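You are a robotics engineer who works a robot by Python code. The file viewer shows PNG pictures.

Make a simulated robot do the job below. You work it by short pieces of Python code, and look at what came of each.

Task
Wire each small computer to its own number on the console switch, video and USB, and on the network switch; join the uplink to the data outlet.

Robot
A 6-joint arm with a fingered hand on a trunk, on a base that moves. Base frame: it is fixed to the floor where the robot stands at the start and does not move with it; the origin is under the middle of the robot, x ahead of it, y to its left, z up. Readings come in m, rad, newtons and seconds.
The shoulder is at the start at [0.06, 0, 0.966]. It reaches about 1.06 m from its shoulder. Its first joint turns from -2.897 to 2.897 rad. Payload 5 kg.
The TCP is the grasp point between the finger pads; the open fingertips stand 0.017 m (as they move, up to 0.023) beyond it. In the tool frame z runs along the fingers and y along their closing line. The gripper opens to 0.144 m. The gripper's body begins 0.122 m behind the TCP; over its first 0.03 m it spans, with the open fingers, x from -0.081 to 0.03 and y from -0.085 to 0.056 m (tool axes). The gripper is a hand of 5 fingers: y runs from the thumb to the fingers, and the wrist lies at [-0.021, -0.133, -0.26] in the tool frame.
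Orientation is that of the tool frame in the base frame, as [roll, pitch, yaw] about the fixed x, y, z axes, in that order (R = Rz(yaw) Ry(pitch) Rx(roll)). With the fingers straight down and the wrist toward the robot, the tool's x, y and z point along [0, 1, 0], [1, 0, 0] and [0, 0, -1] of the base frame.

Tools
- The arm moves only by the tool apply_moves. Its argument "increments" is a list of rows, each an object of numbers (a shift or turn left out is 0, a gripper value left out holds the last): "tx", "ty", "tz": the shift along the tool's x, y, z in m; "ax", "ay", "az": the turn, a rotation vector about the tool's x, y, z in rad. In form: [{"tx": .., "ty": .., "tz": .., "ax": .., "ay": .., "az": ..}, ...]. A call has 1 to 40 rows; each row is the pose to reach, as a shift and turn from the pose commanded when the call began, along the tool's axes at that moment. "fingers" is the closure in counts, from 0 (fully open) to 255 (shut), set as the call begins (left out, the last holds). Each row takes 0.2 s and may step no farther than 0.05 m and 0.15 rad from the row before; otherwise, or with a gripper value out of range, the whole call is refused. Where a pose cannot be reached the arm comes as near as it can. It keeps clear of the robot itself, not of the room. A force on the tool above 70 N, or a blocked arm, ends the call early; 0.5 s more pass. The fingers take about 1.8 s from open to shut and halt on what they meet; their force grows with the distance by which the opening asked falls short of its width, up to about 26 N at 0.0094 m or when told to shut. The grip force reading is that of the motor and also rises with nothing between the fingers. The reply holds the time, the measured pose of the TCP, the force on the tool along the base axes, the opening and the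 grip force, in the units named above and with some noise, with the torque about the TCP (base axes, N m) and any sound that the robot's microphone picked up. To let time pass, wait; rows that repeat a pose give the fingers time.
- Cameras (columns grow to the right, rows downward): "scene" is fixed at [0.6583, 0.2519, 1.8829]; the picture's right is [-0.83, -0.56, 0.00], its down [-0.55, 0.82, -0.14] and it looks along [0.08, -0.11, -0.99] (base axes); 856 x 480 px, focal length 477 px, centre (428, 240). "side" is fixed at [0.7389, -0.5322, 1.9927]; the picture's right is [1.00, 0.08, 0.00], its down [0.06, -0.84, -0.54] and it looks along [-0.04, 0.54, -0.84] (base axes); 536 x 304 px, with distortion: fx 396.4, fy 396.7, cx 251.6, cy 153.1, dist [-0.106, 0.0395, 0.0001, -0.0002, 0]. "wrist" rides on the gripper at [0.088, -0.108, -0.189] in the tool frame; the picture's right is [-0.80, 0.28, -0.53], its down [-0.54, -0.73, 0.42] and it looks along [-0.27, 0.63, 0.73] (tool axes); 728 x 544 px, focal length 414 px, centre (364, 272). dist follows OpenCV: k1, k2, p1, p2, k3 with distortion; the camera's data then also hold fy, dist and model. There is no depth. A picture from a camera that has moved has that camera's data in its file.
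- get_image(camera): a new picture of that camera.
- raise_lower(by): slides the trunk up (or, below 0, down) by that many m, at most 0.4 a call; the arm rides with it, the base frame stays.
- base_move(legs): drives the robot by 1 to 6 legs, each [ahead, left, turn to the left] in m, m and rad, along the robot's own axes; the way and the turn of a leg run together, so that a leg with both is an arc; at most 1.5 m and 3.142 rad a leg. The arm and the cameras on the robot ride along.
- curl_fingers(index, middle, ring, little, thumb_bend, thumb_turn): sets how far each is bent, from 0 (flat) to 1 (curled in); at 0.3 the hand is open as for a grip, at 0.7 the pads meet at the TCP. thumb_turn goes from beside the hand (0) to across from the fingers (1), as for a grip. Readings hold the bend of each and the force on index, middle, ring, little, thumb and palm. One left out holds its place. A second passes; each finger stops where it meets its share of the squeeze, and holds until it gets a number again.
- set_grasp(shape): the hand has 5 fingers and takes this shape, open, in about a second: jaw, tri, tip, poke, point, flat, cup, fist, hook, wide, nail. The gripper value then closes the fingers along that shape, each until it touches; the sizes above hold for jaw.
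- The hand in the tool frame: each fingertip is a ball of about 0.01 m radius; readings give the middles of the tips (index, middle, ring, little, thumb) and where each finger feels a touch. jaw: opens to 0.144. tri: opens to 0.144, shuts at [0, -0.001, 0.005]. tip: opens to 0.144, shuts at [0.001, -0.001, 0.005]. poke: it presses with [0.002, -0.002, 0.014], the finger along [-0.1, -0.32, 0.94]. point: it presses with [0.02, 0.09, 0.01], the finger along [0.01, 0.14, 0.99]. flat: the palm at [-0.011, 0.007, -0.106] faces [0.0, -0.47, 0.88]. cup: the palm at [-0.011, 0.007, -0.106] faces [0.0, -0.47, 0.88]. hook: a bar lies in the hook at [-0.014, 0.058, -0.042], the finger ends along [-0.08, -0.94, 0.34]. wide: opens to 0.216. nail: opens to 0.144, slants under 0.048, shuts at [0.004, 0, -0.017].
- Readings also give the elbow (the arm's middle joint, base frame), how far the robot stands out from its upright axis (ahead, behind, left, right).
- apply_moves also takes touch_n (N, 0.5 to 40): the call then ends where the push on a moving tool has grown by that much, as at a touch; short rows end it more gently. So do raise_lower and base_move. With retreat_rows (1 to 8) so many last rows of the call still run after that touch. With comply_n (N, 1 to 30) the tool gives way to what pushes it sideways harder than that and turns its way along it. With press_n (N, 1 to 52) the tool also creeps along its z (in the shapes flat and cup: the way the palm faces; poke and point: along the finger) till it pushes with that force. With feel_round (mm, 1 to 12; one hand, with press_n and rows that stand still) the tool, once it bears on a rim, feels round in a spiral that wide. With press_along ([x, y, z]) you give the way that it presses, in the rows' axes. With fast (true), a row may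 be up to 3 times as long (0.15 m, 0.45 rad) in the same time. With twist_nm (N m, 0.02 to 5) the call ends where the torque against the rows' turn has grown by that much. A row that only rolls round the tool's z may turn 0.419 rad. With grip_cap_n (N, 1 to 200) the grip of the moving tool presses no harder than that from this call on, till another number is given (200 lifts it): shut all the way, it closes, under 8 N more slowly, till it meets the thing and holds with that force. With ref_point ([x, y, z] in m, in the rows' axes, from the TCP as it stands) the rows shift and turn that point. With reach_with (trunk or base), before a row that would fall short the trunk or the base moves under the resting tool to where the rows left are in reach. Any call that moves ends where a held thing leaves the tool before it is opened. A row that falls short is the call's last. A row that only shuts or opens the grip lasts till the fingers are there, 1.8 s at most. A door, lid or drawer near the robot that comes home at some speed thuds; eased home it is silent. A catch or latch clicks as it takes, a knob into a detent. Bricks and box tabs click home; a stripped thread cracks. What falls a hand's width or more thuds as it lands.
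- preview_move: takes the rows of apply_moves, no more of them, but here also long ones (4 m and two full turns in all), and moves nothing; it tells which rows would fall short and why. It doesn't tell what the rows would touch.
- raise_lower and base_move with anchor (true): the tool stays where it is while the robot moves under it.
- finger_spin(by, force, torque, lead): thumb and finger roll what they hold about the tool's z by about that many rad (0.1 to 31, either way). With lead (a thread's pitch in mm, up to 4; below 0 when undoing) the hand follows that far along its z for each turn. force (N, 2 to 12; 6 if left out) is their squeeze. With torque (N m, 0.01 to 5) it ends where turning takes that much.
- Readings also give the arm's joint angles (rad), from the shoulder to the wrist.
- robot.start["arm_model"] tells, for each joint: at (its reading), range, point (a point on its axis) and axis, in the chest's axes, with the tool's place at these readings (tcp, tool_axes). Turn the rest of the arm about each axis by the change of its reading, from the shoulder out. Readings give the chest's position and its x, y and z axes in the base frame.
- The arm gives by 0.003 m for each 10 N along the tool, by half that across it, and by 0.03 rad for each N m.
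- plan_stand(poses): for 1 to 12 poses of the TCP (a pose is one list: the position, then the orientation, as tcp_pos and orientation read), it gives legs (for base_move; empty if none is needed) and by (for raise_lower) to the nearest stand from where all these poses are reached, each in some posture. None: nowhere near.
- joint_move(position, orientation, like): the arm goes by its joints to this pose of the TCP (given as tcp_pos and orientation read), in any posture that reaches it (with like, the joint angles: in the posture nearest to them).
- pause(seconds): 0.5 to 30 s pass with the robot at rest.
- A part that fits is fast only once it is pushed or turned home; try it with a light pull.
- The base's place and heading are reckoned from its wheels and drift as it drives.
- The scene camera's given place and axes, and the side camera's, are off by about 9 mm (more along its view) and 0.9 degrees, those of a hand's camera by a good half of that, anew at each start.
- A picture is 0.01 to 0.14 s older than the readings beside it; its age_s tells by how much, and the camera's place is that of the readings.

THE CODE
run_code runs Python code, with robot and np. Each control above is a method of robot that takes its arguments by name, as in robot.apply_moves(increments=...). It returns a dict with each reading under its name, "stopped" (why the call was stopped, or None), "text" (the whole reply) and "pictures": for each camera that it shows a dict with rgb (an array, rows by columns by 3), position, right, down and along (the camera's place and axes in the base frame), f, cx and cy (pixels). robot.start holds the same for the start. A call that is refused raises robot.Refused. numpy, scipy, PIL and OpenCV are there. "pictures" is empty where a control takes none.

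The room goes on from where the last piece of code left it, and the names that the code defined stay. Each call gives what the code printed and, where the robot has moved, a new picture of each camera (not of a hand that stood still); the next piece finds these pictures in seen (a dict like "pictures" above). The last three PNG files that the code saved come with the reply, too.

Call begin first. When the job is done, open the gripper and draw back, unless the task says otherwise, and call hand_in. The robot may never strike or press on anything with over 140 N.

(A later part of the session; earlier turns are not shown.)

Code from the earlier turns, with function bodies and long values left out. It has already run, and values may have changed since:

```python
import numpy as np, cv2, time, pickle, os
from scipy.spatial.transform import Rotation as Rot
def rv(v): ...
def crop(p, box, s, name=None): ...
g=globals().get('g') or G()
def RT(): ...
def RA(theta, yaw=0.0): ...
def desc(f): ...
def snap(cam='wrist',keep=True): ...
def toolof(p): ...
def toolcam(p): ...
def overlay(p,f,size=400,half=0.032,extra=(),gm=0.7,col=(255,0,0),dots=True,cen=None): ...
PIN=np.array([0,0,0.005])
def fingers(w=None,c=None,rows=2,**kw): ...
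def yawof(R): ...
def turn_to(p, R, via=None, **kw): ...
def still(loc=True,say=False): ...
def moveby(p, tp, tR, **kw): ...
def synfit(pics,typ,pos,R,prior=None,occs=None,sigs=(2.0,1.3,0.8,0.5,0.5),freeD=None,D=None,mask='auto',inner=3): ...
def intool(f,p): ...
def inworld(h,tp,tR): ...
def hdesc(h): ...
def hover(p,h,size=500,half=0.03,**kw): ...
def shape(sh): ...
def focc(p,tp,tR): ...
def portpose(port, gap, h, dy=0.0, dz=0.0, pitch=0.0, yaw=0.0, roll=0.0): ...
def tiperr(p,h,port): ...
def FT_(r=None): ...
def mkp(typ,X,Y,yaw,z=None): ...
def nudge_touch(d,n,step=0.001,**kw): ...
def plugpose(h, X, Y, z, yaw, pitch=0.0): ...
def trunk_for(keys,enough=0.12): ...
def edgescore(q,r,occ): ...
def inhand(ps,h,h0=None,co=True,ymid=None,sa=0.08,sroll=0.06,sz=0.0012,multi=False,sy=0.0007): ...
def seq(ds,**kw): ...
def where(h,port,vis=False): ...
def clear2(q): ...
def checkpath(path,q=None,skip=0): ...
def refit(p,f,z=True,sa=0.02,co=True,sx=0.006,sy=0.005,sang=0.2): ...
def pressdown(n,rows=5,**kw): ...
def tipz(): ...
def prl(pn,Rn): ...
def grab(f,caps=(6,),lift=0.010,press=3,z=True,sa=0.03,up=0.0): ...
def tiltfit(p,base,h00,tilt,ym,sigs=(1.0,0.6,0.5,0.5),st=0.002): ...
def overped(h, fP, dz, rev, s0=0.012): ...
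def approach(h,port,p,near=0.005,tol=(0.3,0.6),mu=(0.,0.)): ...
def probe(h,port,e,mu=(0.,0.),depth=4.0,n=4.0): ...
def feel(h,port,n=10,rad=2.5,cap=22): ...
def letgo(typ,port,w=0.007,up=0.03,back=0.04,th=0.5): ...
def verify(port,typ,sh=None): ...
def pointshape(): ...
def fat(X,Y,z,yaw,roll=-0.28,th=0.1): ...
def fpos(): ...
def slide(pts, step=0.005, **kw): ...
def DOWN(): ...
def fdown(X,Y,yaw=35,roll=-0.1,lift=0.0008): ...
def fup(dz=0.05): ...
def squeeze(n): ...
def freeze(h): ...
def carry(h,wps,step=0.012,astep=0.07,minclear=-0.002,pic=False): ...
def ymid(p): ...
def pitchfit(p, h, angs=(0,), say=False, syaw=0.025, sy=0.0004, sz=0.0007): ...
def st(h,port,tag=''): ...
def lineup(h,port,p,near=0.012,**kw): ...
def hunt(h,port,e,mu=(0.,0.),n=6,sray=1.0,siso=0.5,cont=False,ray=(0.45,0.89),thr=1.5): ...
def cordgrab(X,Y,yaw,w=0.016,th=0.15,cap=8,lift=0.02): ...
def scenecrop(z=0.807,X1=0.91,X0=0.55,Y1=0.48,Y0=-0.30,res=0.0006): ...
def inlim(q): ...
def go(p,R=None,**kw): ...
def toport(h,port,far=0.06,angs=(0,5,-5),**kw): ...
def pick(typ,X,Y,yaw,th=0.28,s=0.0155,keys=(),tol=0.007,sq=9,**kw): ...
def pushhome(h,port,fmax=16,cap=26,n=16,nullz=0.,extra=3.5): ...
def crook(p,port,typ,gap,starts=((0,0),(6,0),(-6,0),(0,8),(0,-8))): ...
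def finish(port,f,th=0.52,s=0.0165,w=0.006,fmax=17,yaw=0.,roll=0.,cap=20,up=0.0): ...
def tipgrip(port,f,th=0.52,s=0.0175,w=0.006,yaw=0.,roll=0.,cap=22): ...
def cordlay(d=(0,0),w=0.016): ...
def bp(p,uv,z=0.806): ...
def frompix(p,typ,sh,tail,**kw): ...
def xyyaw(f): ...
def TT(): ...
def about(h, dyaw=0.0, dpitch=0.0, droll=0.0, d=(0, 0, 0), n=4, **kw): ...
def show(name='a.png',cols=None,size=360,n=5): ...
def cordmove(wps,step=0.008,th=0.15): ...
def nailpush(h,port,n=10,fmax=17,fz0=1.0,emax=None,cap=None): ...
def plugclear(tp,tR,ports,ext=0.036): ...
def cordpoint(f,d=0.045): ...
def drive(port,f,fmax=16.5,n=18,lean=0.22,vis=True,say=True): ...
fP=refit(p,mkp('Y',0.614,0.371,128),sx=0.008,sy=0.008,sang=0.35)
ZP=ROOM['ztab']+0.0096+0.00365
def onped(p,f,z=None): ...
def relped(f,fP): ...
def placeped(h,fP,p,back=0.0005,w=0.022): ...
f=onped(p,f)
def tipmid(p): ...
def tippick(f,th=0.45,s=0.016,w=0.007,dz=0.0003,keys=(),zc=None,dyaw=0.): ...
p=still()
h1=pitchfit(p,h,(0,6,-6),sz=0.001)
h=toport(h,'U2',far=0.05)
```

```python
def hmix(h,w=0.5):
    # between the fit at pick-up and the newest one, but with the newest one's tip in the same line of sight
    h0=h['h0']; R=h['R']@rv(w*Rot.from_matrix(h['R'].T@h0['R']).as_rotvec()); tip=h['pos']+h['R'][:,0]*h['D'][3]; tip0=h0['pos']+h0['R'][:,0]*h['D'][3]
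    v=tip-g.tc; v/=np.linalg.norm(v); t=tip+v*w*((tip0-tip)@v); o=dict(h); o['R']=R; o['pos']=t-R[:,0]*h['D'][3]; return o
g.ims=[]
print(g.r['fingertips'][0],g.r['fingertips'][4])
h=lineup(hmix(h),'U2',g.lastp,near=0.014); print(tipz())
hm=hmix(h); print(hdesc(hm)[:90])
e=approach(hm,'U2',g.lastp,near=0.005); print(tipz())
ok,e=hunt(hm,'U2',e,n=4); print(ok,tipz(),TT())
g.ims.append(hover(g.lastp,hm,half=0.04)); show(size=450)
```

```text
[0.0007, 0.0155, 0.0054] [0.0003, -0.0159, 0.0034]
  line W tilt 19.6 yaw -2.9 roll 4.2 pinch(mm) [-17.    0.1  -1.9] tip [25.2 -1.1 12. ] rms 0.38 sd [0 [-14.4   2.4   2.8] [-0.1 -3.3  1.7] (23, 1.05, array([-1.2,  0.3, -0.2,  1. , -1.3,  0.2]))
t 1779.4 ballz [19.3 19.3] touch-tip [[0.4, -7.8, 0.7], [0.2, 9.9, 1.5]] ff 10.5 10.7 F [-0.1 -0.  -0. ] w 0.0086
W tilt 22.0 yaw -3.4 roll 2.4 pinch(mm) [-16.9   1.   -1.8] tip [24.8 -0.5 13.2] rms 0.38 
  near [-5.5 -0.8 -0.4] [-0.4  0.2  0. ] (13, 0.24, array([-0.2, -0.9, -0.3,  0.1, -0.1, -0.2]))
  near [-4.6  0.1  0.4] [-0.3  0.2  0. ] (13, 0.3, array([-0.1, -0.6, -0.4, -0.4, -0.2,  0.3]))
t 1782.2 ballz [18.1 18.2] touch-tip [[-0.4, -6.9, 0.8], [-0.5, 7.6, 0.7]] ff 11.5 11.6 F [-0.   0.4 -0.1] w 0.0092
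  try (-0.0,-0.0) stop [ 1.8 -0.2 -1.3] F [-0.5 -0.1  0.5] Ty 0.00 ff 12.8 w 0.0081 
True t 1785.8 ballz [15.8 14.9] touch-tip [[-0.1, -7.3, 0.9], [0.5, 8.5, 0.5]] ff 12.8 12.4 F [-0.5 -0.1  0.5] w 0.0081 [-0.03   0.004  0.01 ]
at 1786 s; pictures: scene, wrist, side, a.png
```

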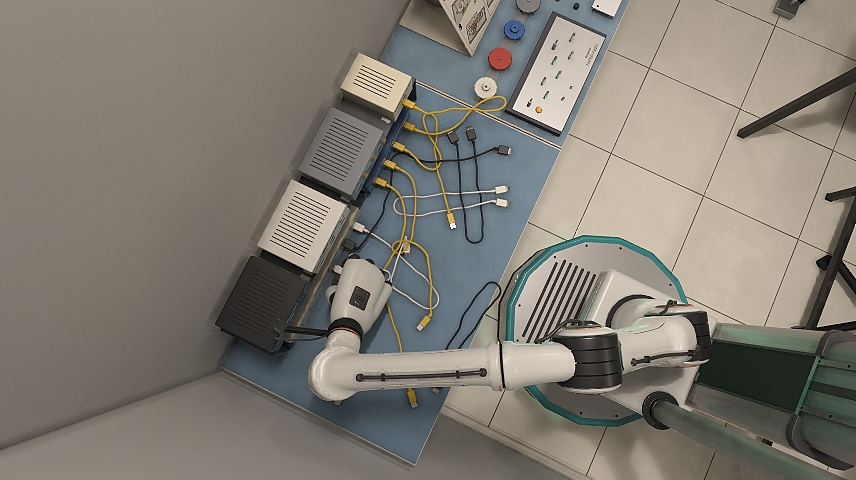

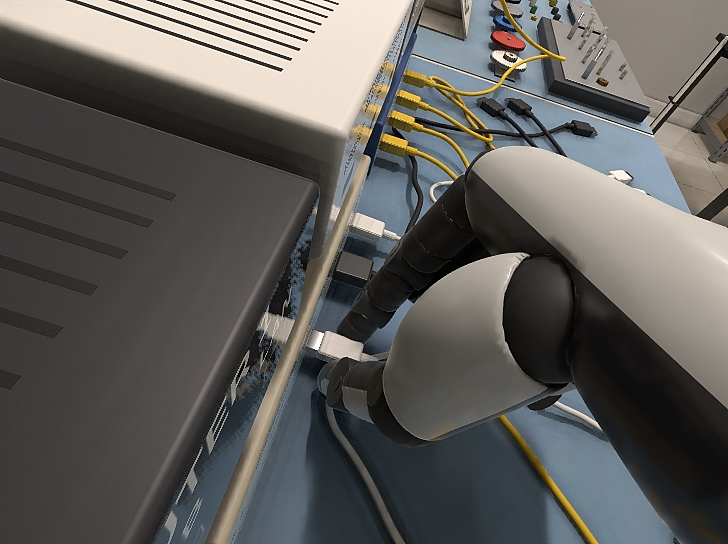

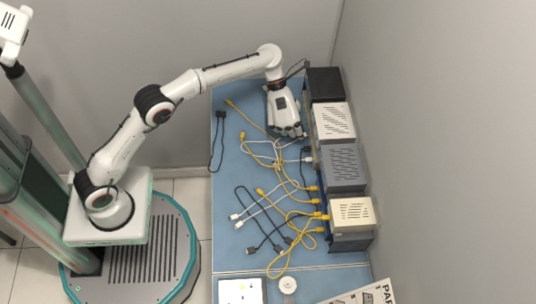

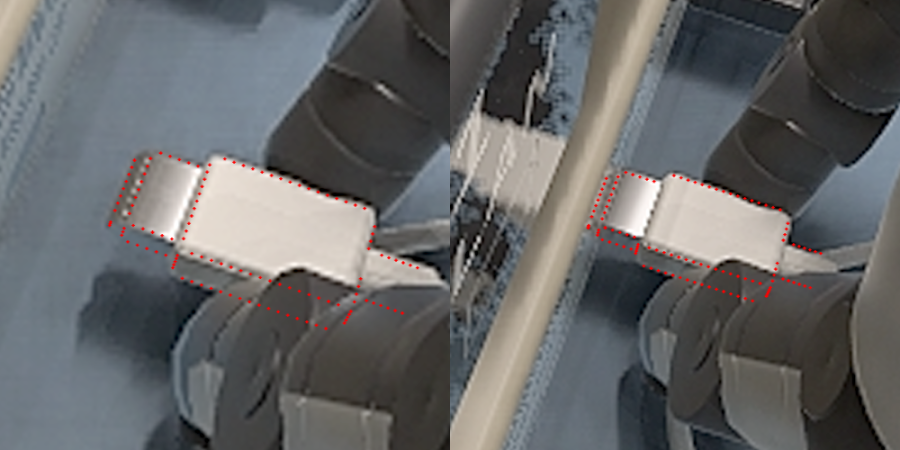

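```python
def vpush(h,port,n=4,fmax=8,step=1.2,lean=0.15,emax=6):
    for k in range(n):
        F=FT_(); d=np.clip([(F[1]-lean*F[0])*0.4,F[2]*0.35],-0.6,0.6); seq([(step,*d)]*4); e=st(h,port,'push')
        h2=pitchfit(g.lastp,h,(0,),sz=0.001); e2,a2=tiperr(g.lastp,h2,port); print('       seen',e2.round(1),a2.round(1),'rms %.2f'%h2['rms'],TT().round(2))
        if FT_()[0]<-fmax or e2[0]>emax: break
    g.ims.append(hover(g.lastp,h2,half=0.03)); return h2,e2
g.ims=[]; g.snap=False
h2,e=vpush(hm,'U2',n=4); show(size=450)
```

```text
push [ 2.6  0.  -0.5] F [-3.  -1.6  0.2] Ty 0.08 ff 24.1 w 0.0073 
       seen [ 0.7 -0.   0.3] [ 0.6 -1.  -0.2] rms 0.55 [ 0.03  0.08 -0.03]
  push [ 2.9  0.6 -0.9] F [-4.1  2.2  0.1] Ty 0.02 ff 22.8 w 0.008 
       seen [1.  0.3 3.6] [-1.  -8.   2.1] rms 0.47 [0.02 0.02 0.02]
  push [ 3.8  1.  -1.1] F [-6.1  1.8 -0.2] Ty 0.02 ff 23.3 w 0.008 
       seen [1.6 1.  3.9] [-0.9 -8.5  1.4] rms 0.50 [-0.01  0.02  0.01]
  push [ 4.8  1.3 -1.1] F [-8.   1.1 -0.1] Ty 0.05 ff 23.4 w 0.008 
       seen [2.2 1.2 4.3] [ -0.8 -10.3   1.6] rms 0.48 [ 0.03  0.05 -0.03]
at 1791 s; pictures: scene, wrist, side, a.png
```

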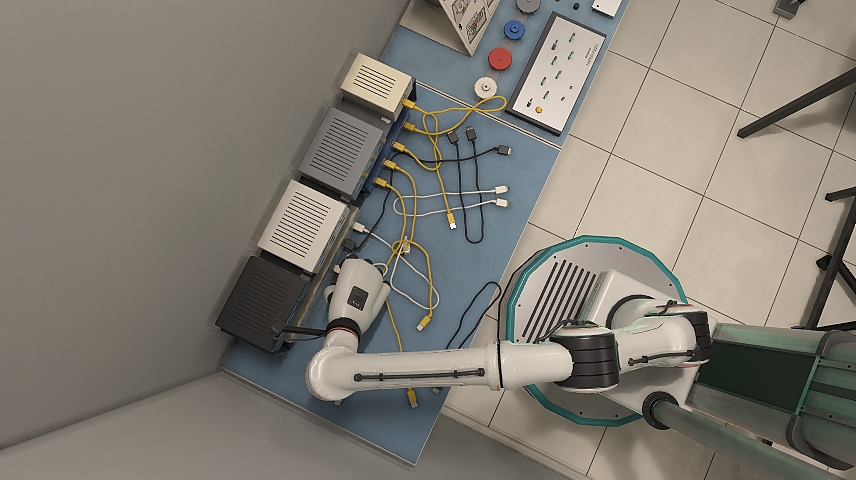

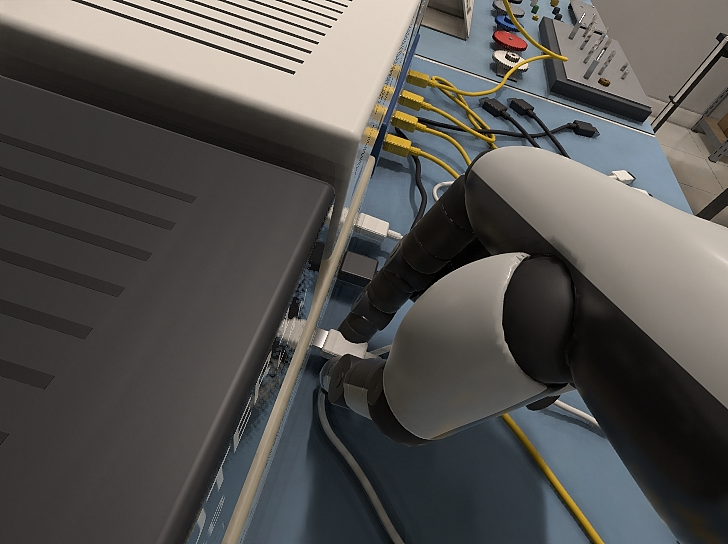

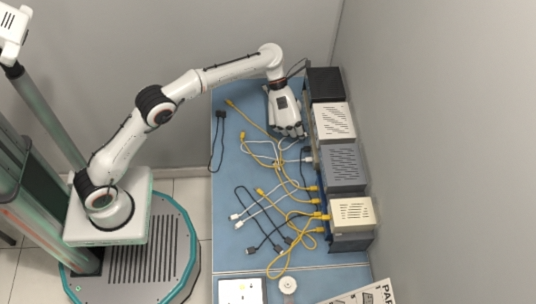

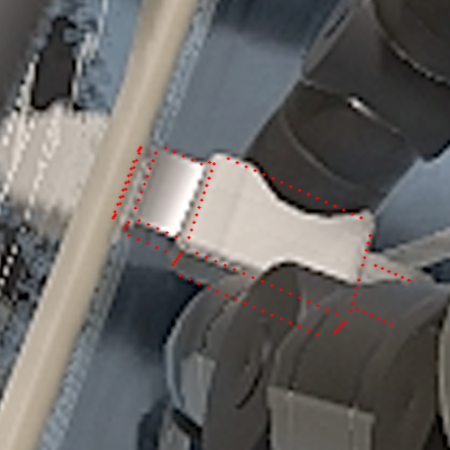

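```python
g.ims=[]
seq([(-2,0,0),(-4,0,0),(-4,0,0),(-4,0,0)]); e=st(hm,'U2','back'); g.ims.append(hover(g.lastp,hm,half=0.03,dots=False))
seq([(-3,0,0),(-6,0,0),(-9,0,0),(-9,0,0)]); p=still(); print(tipz(),g.r['fingertips'][0],g.r['fingertips'][4])
h2=pitchfit(p,hm,(0,6,12,-6),say=True,sz=0.001); print(*[x.round(1) for x in tiperr(p,h2,'U2')]); g.ims.append(hover(p,h2)); g.ims.append(hover(p,h2,dots=False))
show(size=520)
```

```text
back [ 3.4  1.5 -1.1] F [ 0.3  2.4 -0.1] Ty 0.00 ff 21.8 w 0.008 
t 1793.5 ballz [15.6 17.1] touch-tip [[1.6, -4.3, -0.7], [-1.7, 7.7, -0.3]] ff 10.6 10.6 F [-0.4  0.2  0. ] w 0.0083 [0.0009, 0.0142, 0.0059] [0.0039, -0.0142, 0.0042]
    0 W tilt 20.2 yaw -3.6 roll 2.6 pinch(mm) [-16.9   0.7  -1.5] tip [24.9 -0.8 12.6] rms 0.5 rms 0.54 edge 9 q -46.0
    6 W tilt 7.2 yaw -2.7 roll 3.3 pinch(mm) [-18.1   0.8  -1.8] tip [27.2 -0.4  6.7] rms 0.53 rms 0.53 edge 14 q -39.3
    12 W tilt 0.1 yaw 0.0 roll 2.8 pinch(mm) [-18.2   0.9  -2. ] tip [27.3  1.   3.1] rms 0.32  rms 0.32 edge 18 q -17.0
    -6 W tilt 27.1 yaw -3.3 roll 3.9 pinch(mm) [-16.2   0.8  -1.6] tip [23.2 -0.5 15.2] rms 0.5 rms 0.55 edge 9 q -47.1
[-8.1  0.8 10.6] [ -2.3 -23.3   3.1]
at 1794 s; pictures: scene, wrist, side, a.png
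```

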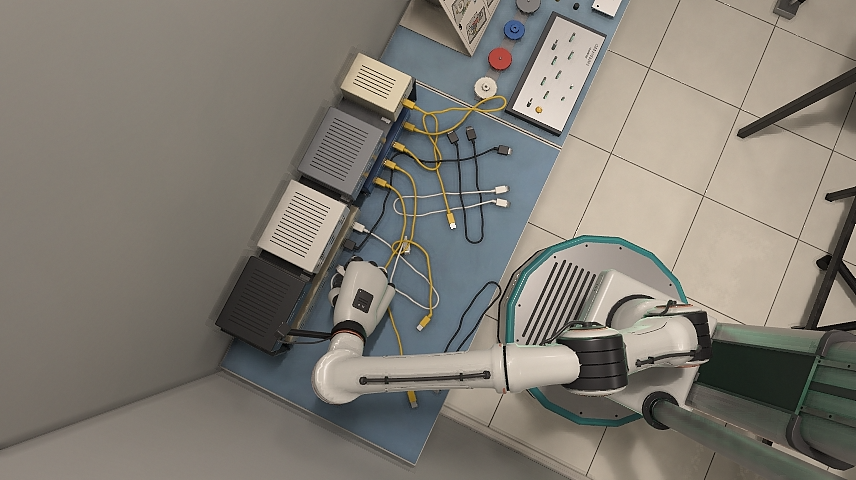

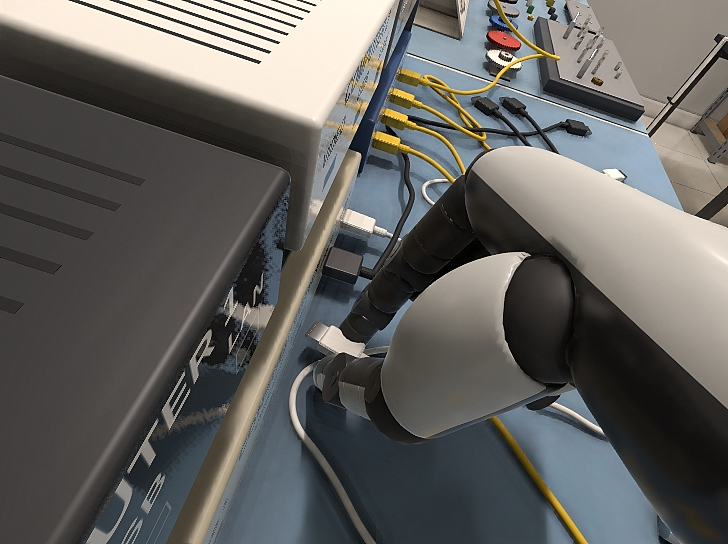

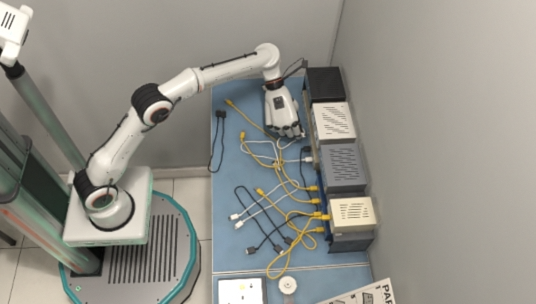

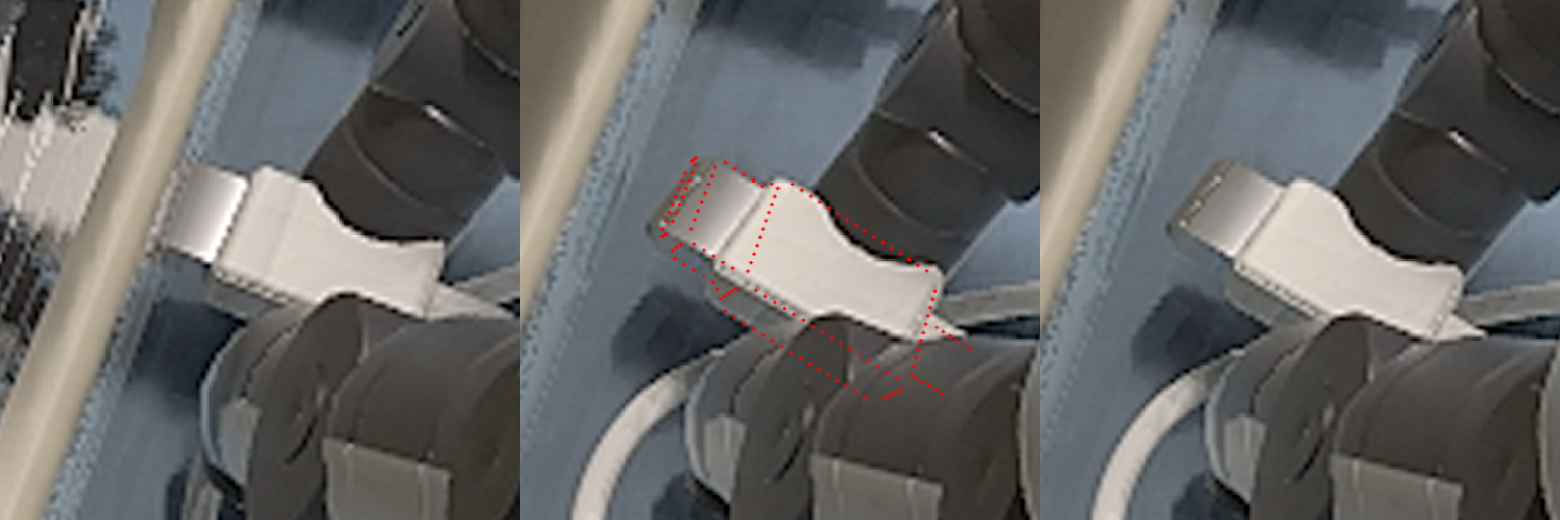

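```python
def freefit(p,h,starts=((0,0),(-8,0),(-14,0),(8,0),(0,8),(0,-8),(-8,8)),say=False,syaw=0.2,sroll=0.08,sy=0.0006,sz=0.001,spitch=0.4):
    q=toolcam(p); occ=focc(p,np.zeros(3),np.eye(3)); h0=h['h0']; out=[]; m=(p['tips'][0]+p['tips'][4])/2+[0,0.0006,0]
    m0=h0.get('m',PIN); pin0=h0['R'].T@(m0-h0['pos']); pc=h['R'].T@(m-h['pos']); pc[1]=0
    def pr(pn,Rn):
        pin=Rn.T@(m-pn); w=Rot.from_matrix(h0['R'].T@Rn).as_rotvec()
        return np.r_[pin[1]/sy,(pin[2]-pin0[2])/sz,(pin[0]-pin0[0])/0.002,w[2]/syaw,w[0]/sroll,w[1]/spitch]
    for yw,pt in starts:
        Rn=h['R']@rv([0,0,np.radians(yw)])@rv([0,-np.radians(pt),0]); r=synfit([q],h['typ'],m-Rn@pc,Rn,prior=pr,occs=[occ],sigs=(1.2,0.8,0.5,0.5))
        r['edge']=edgescore(q,r,occ); r['q']=r['edge']-100*r['rms']-0.5*(pr(r['pos'],r['R'])**2).sum(); r['h0']=h0; out.append(r)
        if say: print('   ',(yw,pt),hdesc(r)[:82],'rms %.2f edge %.0f q %.1f'%(r['rms'],r['edge'],r['q']))
    return max(out,key=lambda a:a['q'])
g.ims=[]
h2=freefit(p,hm,say=True); print(*[x.round(1) for x in tiperr(p,h2,'U2')]); g.ims.append(hover(p,h2)); show(size=520)
```

```text
(0, 0) W tilt 13.1 yaw -9.8 roll 7.0 pinch(mm) [-18.3   0.9  -1.6] tip [26.8 -3.6  9.7] r rms 0.47 edge 9 q -39.5
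    (-8, 0) W tilt 12.4 yaw 6.3 roll 3.2 pinch(mm) [-17.4   0.7  -2.2] tip [26.1  3.7  8.5] rm rms 0.35 edge 20 q -16.1
    (-14, 0) W tilt 12.5 yaw 9.6 roll 1.3 pinch(mm) [-17.3   0.7  -1.8] tip [25.7  5.1  8.9] rm rms 0.30 edge 23 q -9.0
    (8, 0) W tilt 11.6 yaw -19.0 roll 3.6 pinch(mm) [-17.7   1.   -1.3] tip [25.4 -7.7  8.9]  rms 0.46 edge 10 q -37.5
    (0, 8) W tilt 8.8 yaw -5.3 roll 4.0 pinch(mm) [-18.2   1.2  -2.1] tip [27.3 -1.2  7.2] rm rms 0.53 edge 11 q -42.3
    (0, -8) W tilt 22.7 yaw -11.0 roll 8.4 pinch(mm) [-17.4   1.1  -2.4] tip [25.1 -3.7 13.1]  rms 0.49 edge 7 q -43.2
    (-8, 8) W tilt 11.0 yaw 8.8 roll 1.5 pinch(mm) [-17.4   0.6  -1.9] tip [25.9  4.7  8.1] rm rms 0.30 edge 24 q -7.6
[-7.  -3.3  4.8] [-12.1 -11.2   0.8]
at 1794 s; pictures: a.png
```

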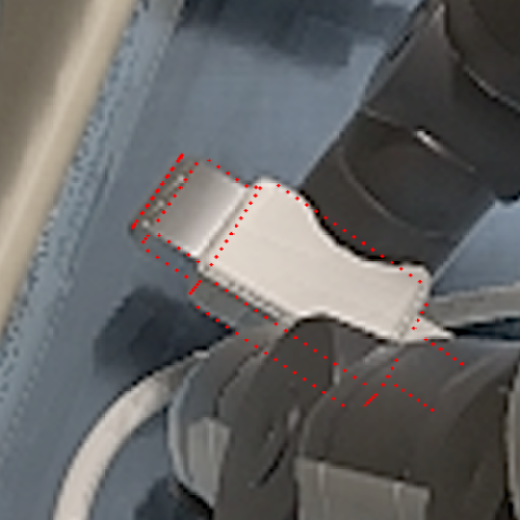

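```python
g.ims=[]
go(g.p+RT()@[-0.03,0,0.02],step=0.006,minclear=-0.01,say=False); go(g.p+RT()@[-0.06,0.02,0.04],step=0.01,minclear=-0.01,say=False)
p=still(); h3=freefit(p,h2,starts=((0,0),(-5,0),(5,0),(0,6),(0,-6),(-5,-6)),say=True); g.ims.append(hover(p,h3)); print(g.r['fingertips'][0],g.r['fingertips'][4])
hh=freeze(h3)
hh=carry(hh,[(0.72,0.24,0.89,50),(0.655,0.32,0.87,105),(0.6135,0.364,ZP+0.018,132)])
p=still(); h3['h0']=hm['h0']; h3=freefit(p,h3,starts=((0,0),(-5,0),(5,0),(0,6),(0,-6),(-5,-6)),say=True); g.ims.append(hover(p,h3)); g.ims.append(overlay(p,fP,500,0.04))
print(relped(inworld(h3,*toolof(p)),fP))
show(size=450)
```

```text
(0, 0) W tilt 18.9 yaw 2.4 roll 5.5 pinch(mm) [-16.1   0.8  -3. ] tip [24.7  2.2 10.4] rm rms 0.49 edge 32 q -21.3
    (-5, 0) W tilt 23.3 yaw 6.4 roll 5.8 pinch(mm) [-16.1   0.6  -2.9] tip [24.   3.7 12.3] rm rms 0.56 edge 38 q -21.3
    (5, 0) W tilt 14.0 yaw 2.4 roll 3.0 pinch(mm) [-16.3   0.5  -2.1] tip [25.1  1.6  9.1] rm rms 0.57 edge 41 q -16.8
    (0, 6) W tilt 17.6 yaw 4.3 roll 6.4 pinch(mm) [-16.2   0.7  -2.4] tip [24.7  2.8 10.4] rm rms 0.54 edge 27 q -30.2
    (0, -6) W tilt 17.8 yaw 2.8 roll 4.1 pinch(mm) [-16.1   0.6  -2.8] tip [24.8  2.1 10.1] rm rms 0.54 edge 34 q -22.8
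    (-5, -6) W tilt 30.7 yaw 8.2 roll 5.1 pinch(mm) [-16.2   0.9  -3.2] tip [23.   4.8 15. ] rm rms 0.54 edge 40 q -19.2
[0.0009, 0.0135, 0.0058] [0.0003, -0.015, 0.0039]
  (0.72, 0.24, 0.89, 50) t 1801.5 ballz [87.8 87.8] touch-tip [[-0.3, -3.2, -0.7], [0.5, 9.1, 0.2]] ff 16.0 16.1 F [ 0.3  0.2 -0.2] w 0.0087
  (0.655, 0.32, 0.87, 105) t 1804.9 ballz [66.7 66.8] touch-tip [[0.0, -2.5, 0.2], [0.4, 7.5, -0.3]] ff 15.6 15.6 F [-0.4  0.2 -0.1] w 0.0081
  (0.6135, 0.364, 0.8323500000000001, 132) t 1807.5 ballz [30.4 29.7] touch-tip [[-0.8, -4.2, 0.2], [-1.3, 8.7, 0.6]] ff 11.0 11.0 F [ 0.1 -0.   0. ] w 0.0072
GRIP CHANGED
    (0, 0) W tilt 13.2 yaw 0.6 roll 2.9 pinch(mm) [-16.5   0.7  -2.1] tip [25.3  1.   8.8] rm rms 0.16 edge 34 q 16.9
    (-5, 0) W tilt 13.0 yaw 0.5 roll 2.8 pinch(mm) [-16.5   0.6  -2.2] tip [25.4  0.9  8.7] rm rms 0.16 edge 34 q 17.0
    (5, 0) W tilt 13.0 yaw 0.3 roll 3.0 pinch(mm) [-16.5   0.6  -2.2] tip [25.4  0.9  8.6] rm rms 0.16 edge 34 q 16.9
    (0, 6) W tilt 12.9 yaw 0.5 roll 2.9 pinch(mm) [-16.5   0.6  -2.1] tip [25.4  1.   8.7] rm rms 0.16 edge 34 q 16.8
    (0, -6) W tilt 13.0 yaw 0.5 roll 2.9 pinch(mm) [-16.5   0.6  -2.2] tip [25.4  1.   8.7] rm rms 0.16 edge 34 q 17.0
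    (-5, -6) W tilt 13.1 yaw 0.5 roll 2.8 pinch(mm) [-16.5   0.6  -2.2] tip [25.4  1.   8.7] rm rms 0.16 edge 35 q 17.1
on rest: along -2.2 side 1.8 up 27.5 dyaw 1.9
at 1808 s; pictures: scene, wrist, side, a.png
```

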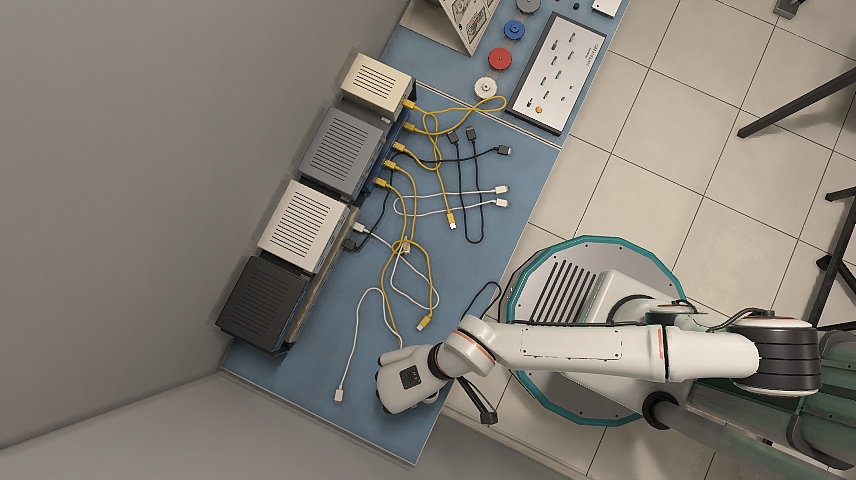

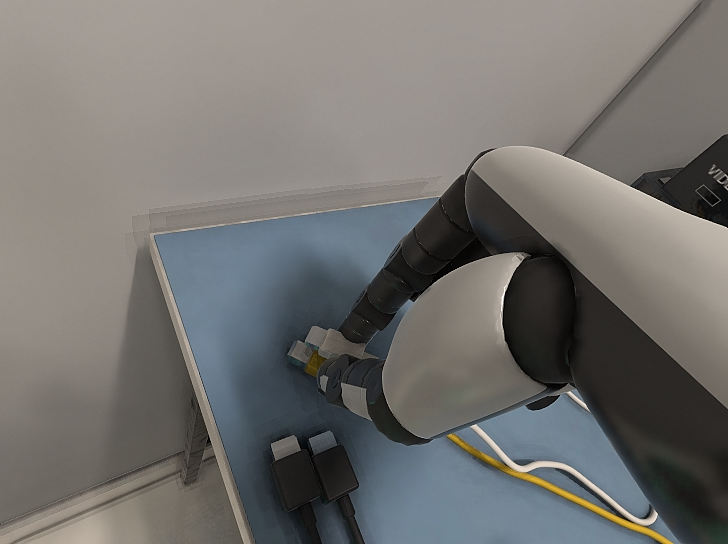

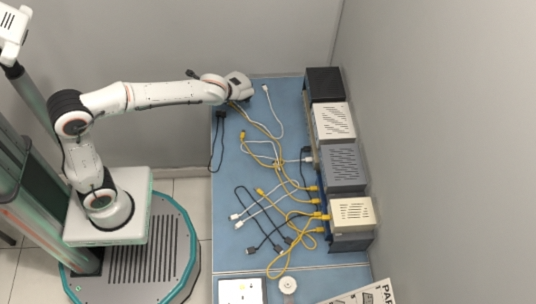

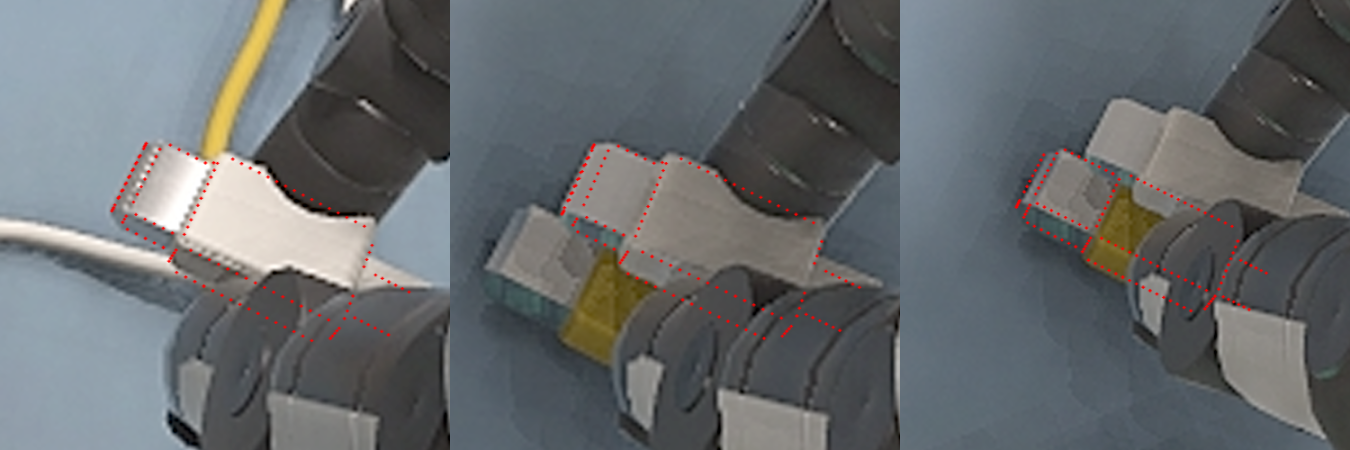

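```python
g.ims=[]
fw=inworld(h3,*toolof(p)); 
# level the plug and centre it
tR=fP['R']@h3['R'].T; tp=fP['pos']*[1,1,0]+[0,0,ZP+0.012]-fP['R'][:,0]*0.0005-tR@h3['pos']
moveby(p,tp,tR,step=0.003,astep=0.03,minclear=-0.01,say=False)
fingers(c=255,rows=4,grip_cap_n=6); print(tipz())
p=still(); h3=freefit(p,h3,starts=((0,0),(0,5))); fw=inworld(h3,*toolof(p)); print(hdesc(h3)[:90],relped(fw,fP))
d=fP['pos']-fP['R'][:,0]*0.0005-fw['pos']; d[2]=ZP+0.006-fw['pos'][2]
go(g.p+d,step=0.003,minclear=-0.02,say=False); nudge_touch([0,0,-0.007],1.5); print('set',tipz())
p=snap(keep=False); fw=inworld(h3,*toolof(p)); print('set   ',relped(fw,fP)); g.ims.append(hover(p,h3))
fingers(0.016,rows=3,grip_cap_n=200); fingers(0.023,rows=3); p=still(); fw['pos'][2]=ZP
f=onped(p,fw); print('open  ',relped(f,fP),desc(f),tipz()); g.ims.append(overlay(p,f,500,0.035))
show(size=450)
```

```text
t 1810.2 ballz [21.9 21.7] touch-tip [[-0.3, -4.1, -0.2], [0.1, 10.3, 0.4]] ff 3.2 3.1 F [-0.1 -0.   0. ] w 0.0067
W tilt 13.2 yaw -1.7 roll 2.1 pinch(mm) [-16.    0.9  -1.7] tip [24.8  0.2  9.1] rms 0.14  on rest: along -1.6 side 0.7 up 18.8 dyaw 2.5
set t 1813.5 ballz [15.5 15.5] touch-tip [[-0.2, -5.1, -0.2], [-0.4, 8.6, 0.0]] ff 3.0 3.0 F [-0.4  1.1  0.1] w 0.0067
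set    on rest: along 0.9 side 0.1 up 12.8 dyaw 2.5
open   on rest: along 3.7 side -3.3 up 8.5 dyaw 5.5 W pos [0.6135 0.369  0.8144] yaw/pitch/roll [137.3   0.1   0.1] n 1 rms 0.30 sd [0.27 0.24 0.3 ] t 1821.5 ballz [15.6 14.7] touch-tip [None, None] ff 0.1 0.1 F [-0.2 -0.   0.1] w 0.0185
at 1822 s; pictures: scene, wrist, side, a.png
```

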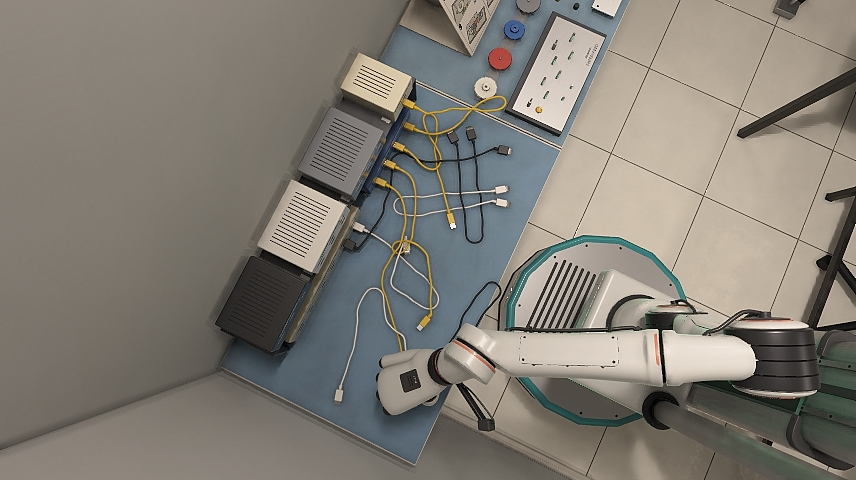

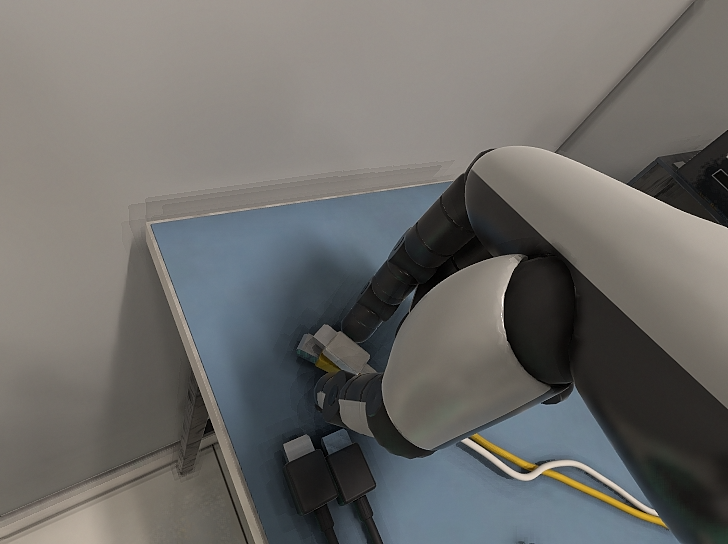

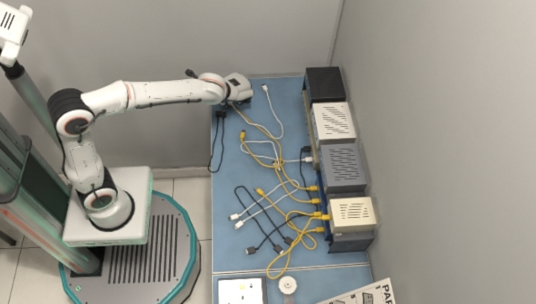

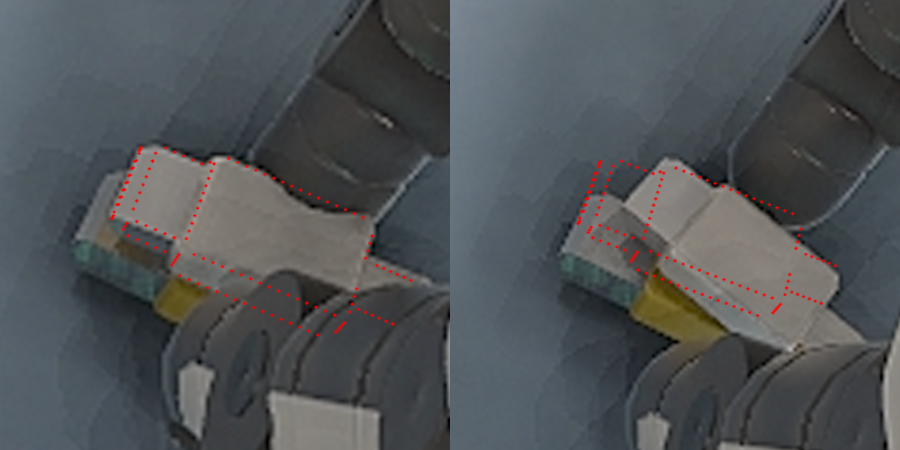

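```python
g.ims=[]
def frompix2(p,typ,sh,tail,zc,sa=0.1,**kw):
    a,b=bp(p,sh,zc+g.DIM[typ][2]/2),bp(p,tail,zc+g.DIM[typ][2]/2); yaw=np.degrees(np.arctan2(*(a-b)[[1,0]]))
    f=refit(p,mkp(typ,a[0],a[1],yaw,z=zc),z=zc,sa=sa,**kw); print(desc(f),'moved %.4f %.2f'%f['moved']); g.ims.append(overlay(p,f,500,0.035)); return f
f=frompix2(p,'W',(333,339),(361,363),ZP,sx=0.003,sy=0.003); print(relped(f,fP))
g.ims.append(crop(p,(280,300,400,420),4.5)); show(size=520)
```

```text
W pos [0.6195 0.3655 0.8143] yaw/pitch/roll [115.    1.2  -2.8] n 1 rms 0.11 sd [0.19 0.18 0.29] moved 0.0010 0.05
on rest: along -2.9 side -5.4 up 8.5 dyaw -16.8
at 1822 s; pictures: a.png
```

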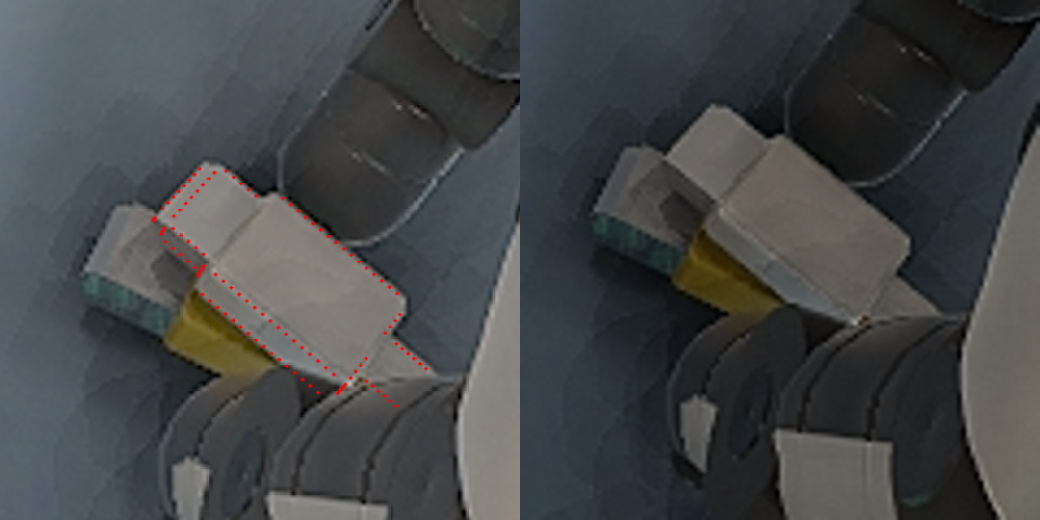

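```python
g.ims=[]
fingers(0.028,rows=3); print(g.r['width'],g.r['fingertips'][0],g.r['fingertips'][4]); p=still(); f=onped(p,f); print(relped(f,fP),desc(f))
assert f['moved'][0]<0.003 and f['rms']<0.2
go(g.p+[0,0,0.02],step=0.004,minclear=-0.02,say=False)
def tippick(f,th=0.42,s=0.016,w=0.007,dz=0.0018,keys=(),zc=None,dyaw=0.,cap=13):
    zc=zc or ZP
    if g.shape!='tip':
        go(g.p+[0,0,0.012],step=0.004,minclear=-0.03,say=False,hold=0); go(g.p+[0,0,0.04],step=0.01,minclear=-0.03,say=False); shape('tip')
    fingers(f['D'][1]+w,grip_cap_n=200)
    def pose(f,d=0.):
        R=RA(th,yawof(f['R'])+dyaw); c=f['pos']-f['R'][:,0]*s; c[2]=zc+dz+d; return c-R@tipmid(dict(tips=np.array(g.r['fingertips']))),R
    tp,tR=pose(f,0.022); off=-0.006*tR[:,1]
    turn_to(tp+off+[0,0,0.005],tR,say=False,minclear=0.003); go(tp+off,tR,minclear=0.0,step=0.008,say=False)
    p=still(); f2=refit(p,f,z=zc,sa=0.05,sx=0.004,sy=0.004); print('hover',desc(f2),'moved %.4f %.2f'%f2['moved']); g.ims.append(overlay(p,f2,400,0.035))
    assert f2['moved'][0]<0.004 and f2['moved'][1]<0.15
    f=f2; a,A=toolof(p); tp,tR=pose(f); dp=tp-a; R1=g.R@(A.T@tR); P0=g.p.copy()
    go(P0+dp*[1,1,0]+[0,0,-0.006],R1,minclear=-0.02,step=0.005,say=False,hold=0); go(P0+dp,R1,minclear=-0.02,step=0.003,say=False,touch_n=2.5)
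    for it in range(3):
        p=still(); f=refit(p,f,z=zc,sa=0.05,co=False); a,A=toolof(p); c=f['pos']-f['R'][:,0]*s; c[2]=zc+dz; e=a+A@tipmid(p)-c
        print('  pinch err',(f['R'].T@e*1000).round(1),tipz())
        if np.abs(f['R'].T@e/[0.0015,0.0006,0.0007]).max()<1 or it==2: break
        seq([tuple(RT().T@(-e)*900)]*3)
    h0=intool(f,p); h0.pop('h0',None); print('open ',hdesc(h0)); g.ims.append(hover(p,h0))
    fingers(c=255,rows=6,grip_cap_n=4); g.cap=4; print('  shut',tipz()); p=snap(); h0['m']=tipmid(p)
    go(g.p+[0,0,0.007],step=0.002,minclear=-0.03,say=False); print('  up  ',tipz())
    fingers(c=255,rows=3,grip_cap_n=cap); g.cap=cap
    p=still(); h=dict(h0); h['h0']=h0; h=freefit(p,h,starts=((0,0),(4,0)),spitch=0.05,sz=0.0005,sroll=0.04); print('held ',hdesc(h),tipz(),g.r['fingertips'][0],g.r['fingertips'][4]); g.ims.append(hover(p,h)); g.lastp=p
    print('   pinch in plug',(h['R'].T@(tipmid(p)-h['pos'])*1000).round(1)); h['m']=tipmid(p)
    return freeze(h)
h=tippick(f)
show(size=450)
```

```text
0.0237 [0.0013, 0.0228, 0.0061] [-0.0005, -0.0251, 0.0052]
on rest: along -2.9 side -5.4 up 8.5 dyaw -16.2 W pos [0.6194 0.3655 0.8144] yaw/pitch/roll [115.7   0.3  -2.3] n 1 rms 0.11 sd [0.21 0.17 0.29]
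hover W pos [0.6178 0.3651 0.8144] yaw/pitch/roll [116.6  -0.4  -0.6] n 1 rms 0.13 sd [0.19 0.2  0.3 ] moved 0.0017 0.04
  pinch err [ 0.9  1.8 -1.5] t 1835.4 ballz [13.1 14. ] touch-tip [None, None] ff 0.0 0.1 F [ 0.2 -0.2 -0. ] w 0.0212
  pinch err [ 0.6 -0.2 -0.4] t 1836.6 ballz [14.3 15.2] touch-tip [None, None] ff 0.0 0.0 F [ 0.4  0.2 -0.2] w 0.0212
open  W tilt 23.4 yaw 0.4 roll -0.0 pinch(mm) [-16.3  -0.1   1.8] tip [22.6  0.1 16.7] rms 0.16 sd [0.15 0.17 0.29 1.53 1.63 1.04]
  shut t 1838.4 ballz [14.5 16.1] touch-tip [[-1.3, -8.4, -0.5], [-0.5, 9.8, -0.4]] ff 4.1 4.1 F [-0.   0.1 -0.1] w 0.0119
  up   t 1839.7 ballz [21.7 23.3] touch-tip [[-1.3, -7.6, 0.2], [0.4, 9.6, 0.1]] ff 4.1 4.1 F [-0.2 -0.2  0.1] w 0.0119
held  W tilt 20.1 yaw -4.3 roll 0.6 pinch(mm) [-16.5   0.4   1. ] tip [23.7 -1.5 14.7] rms 0.17 sd [0.21 0.28 0.41 1.47 1.27 0.9 ] t 1841.0 ballz [22.8 23.6] touch-tip [[-0.6, -7.3, 0.7], [1.1, 8.6, 0.9]] ff 11.7 11.6 F [-0.  -0.4 -0.3] w 0.0103 [0.0024, 0.0149, 0.0053] [-0.0001, -0.0158, 0.0032]
   pinch in plug [-15.7   0.4   2.1]
at 1841 s; pictures: scene, wrist, side, a.png
```

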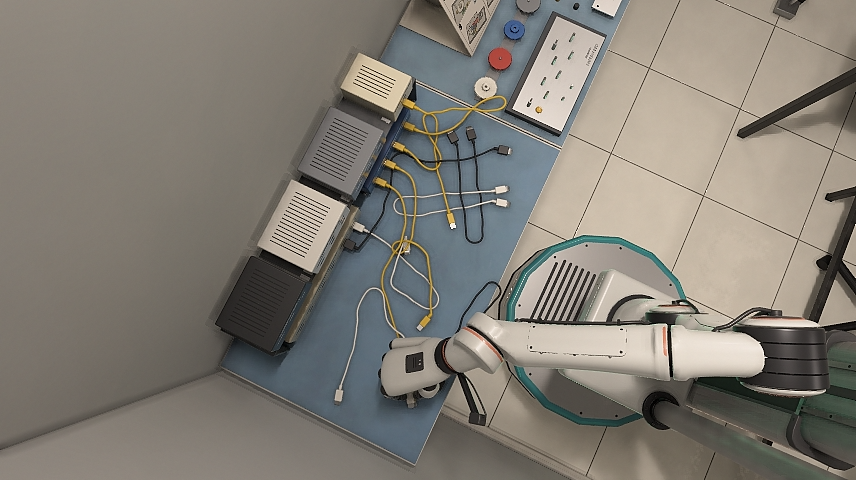

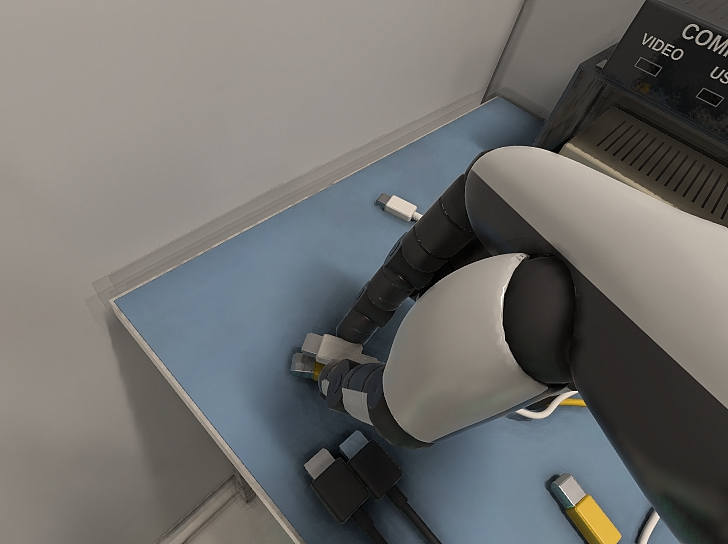

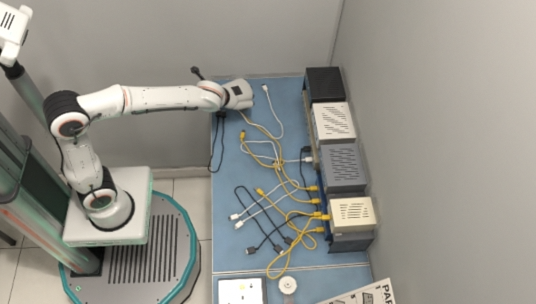

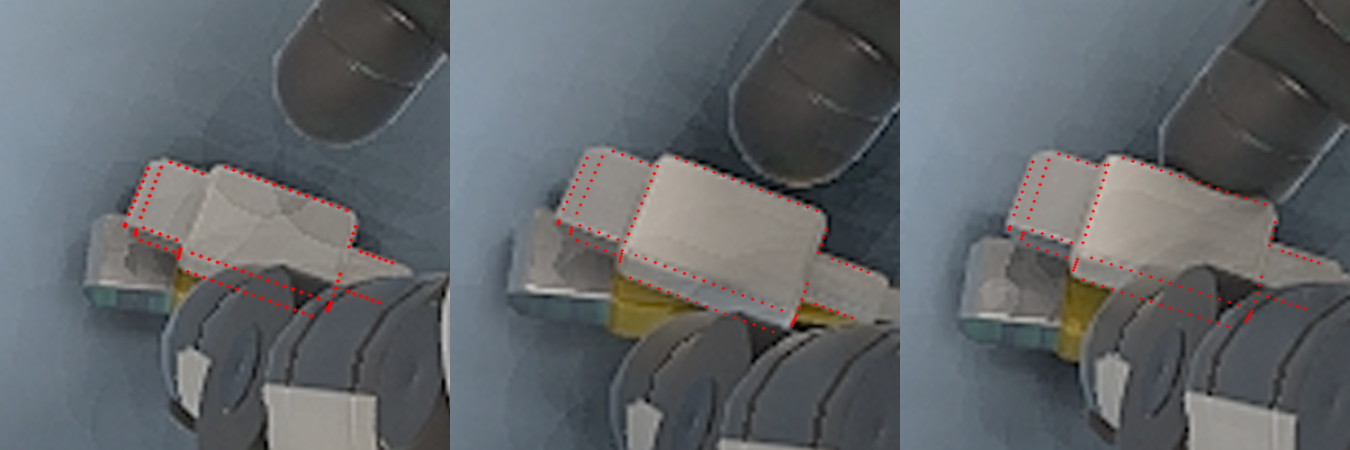

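```python
def carry(h,wps,step=0.012,astep=0.07,minclear=-0.002,pic=False,dw=0.002,say=False):
    w0=g.r['width']
    for k,wp in enumerate(wps):
        r=go(*plugpose(h,*wp),step=step,astep=astep,minclear=minclear,say=False,hold=0)
        if say or k==len(wps)-1: print(' ',np.round(wp,3).tolist(),tipz())
        if r['stopped']: print('STOP',r['stopped']); g.lost=True; return h
        if g.r['width']<w0-dw or g.r['finger forces'][0]<1: print('GRIP CHANGED',tipz()); g.lost=True; return h
        if np.linalg.norm(FT_())>3.5: print('CORD PULLS',wp,tipz()); g.lost=True; return h
    g.lost=False; return h
def tfit(p,h,**kw):
    return freefit(p,h,starts=((0,0),(3,0),(-3,0),(0,4)),syaw=0.04,sroll=0.03,sz=0.0005,spitch=0.15,**kw)
g.ims=[]
h=carry(h,[(0.625,0.355,0.86,110),(0.655,0.28,0.89,75),(0.70,0.20,0.895,30),(0.77,0.18,0.88,0)])
assert not g.lost
go(*portpose('U2',0.05,h),step=0.008,astep=0.05,minclear=-0.004,say=False)
p=still(); h=tfit(p,h); print('far ',hdesc(h)[:90],*[x.round(1) for x in tiperr(p,h,'U2')],g.r['fingertips'][0],g.r['fingertips'][4]); g.ims.append(hover(p,h))
moveby(p,*portpose('U2',0.014,hmix(h)),step=0.005,astep=0.04,minclear=-0.012,touch_n=6,say=False)
p=still(); h=tfit(p,h); print('line',hdesc(h)[:90],*[x.round(1) for x in tiperr(p,h,'U2')],tipz()); g.ims.append(hover(p,h))
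hm=hmix(h); e=approach(hm,'U2',p,near=0.005); print(tipz())
show(size=450)
```

```text
[0.77, 0.18, 0.88, 0.0] t 1849.2 ballz [80.5 82.5] touch-tip [[0.2, -6.6, -1.3], [-1.1, 7.9, 0.1]] ff 12.6 12.7 F [0.5 0.5 0.3] w 0.0117
far  W tilt 18.3 yaw -3.1 roll 1.9 pinch(mm) [-16.7   0.1   1.2] tip [24.1 -1.3 14.2] rms 0.27  [-50.7  -1.    0.1] [-1.1 -2.   0.9] [0.0018, 0.0138, 0.0063] [0.0015, -0.0169, 0.0036]
line W tilt 14.5 yaw -3.8 roll 2.0 pinch(mm) [-16.4  -0.2   1.4] tip [24.3 -1.9 12.7] rms 0.26  [-14.    1.2   1.5] [ 0.2 -4.7  0.7] t 1855.3 ballz [19.2 21.1] touch-tip [[-0.8, -6.6, -0.6], [-1.1, 8.0, 0.7]] ff 12.7 12.7 F [ 0.1 -0.3 -0.2] w 0.0116
  near [-5.3 -0.9  0.4] [0.1 0.2 0.1] (14, 0.17, array([-0.1, -1. , -0.1, -0.1,  0. ,  0.6]))
  near [-4.5  0.3  0.3] [0.1 0.3 0.1] (15, 0.13, array([ 0. , -0.5,  0.2,  0.2,  0. ,  0.2]))
  near [-3.7 -0.4 -0. ] [0.1 0.2 0.1] (15, 0.17, array([-0.4,  0.3,  0.6,  0.2,  0.1,  0.2]))
t 1859.4 ballz [18.7 20.5] touch-tip [[-0.2, -7.0, -1.9], [-0.2, 7.8, 0.8]] ff 12.7 12.8 F [-0.  -0.3  0.1] w 0.0116
at 1859 s; pictures: scene, wrist, side, a.png
```

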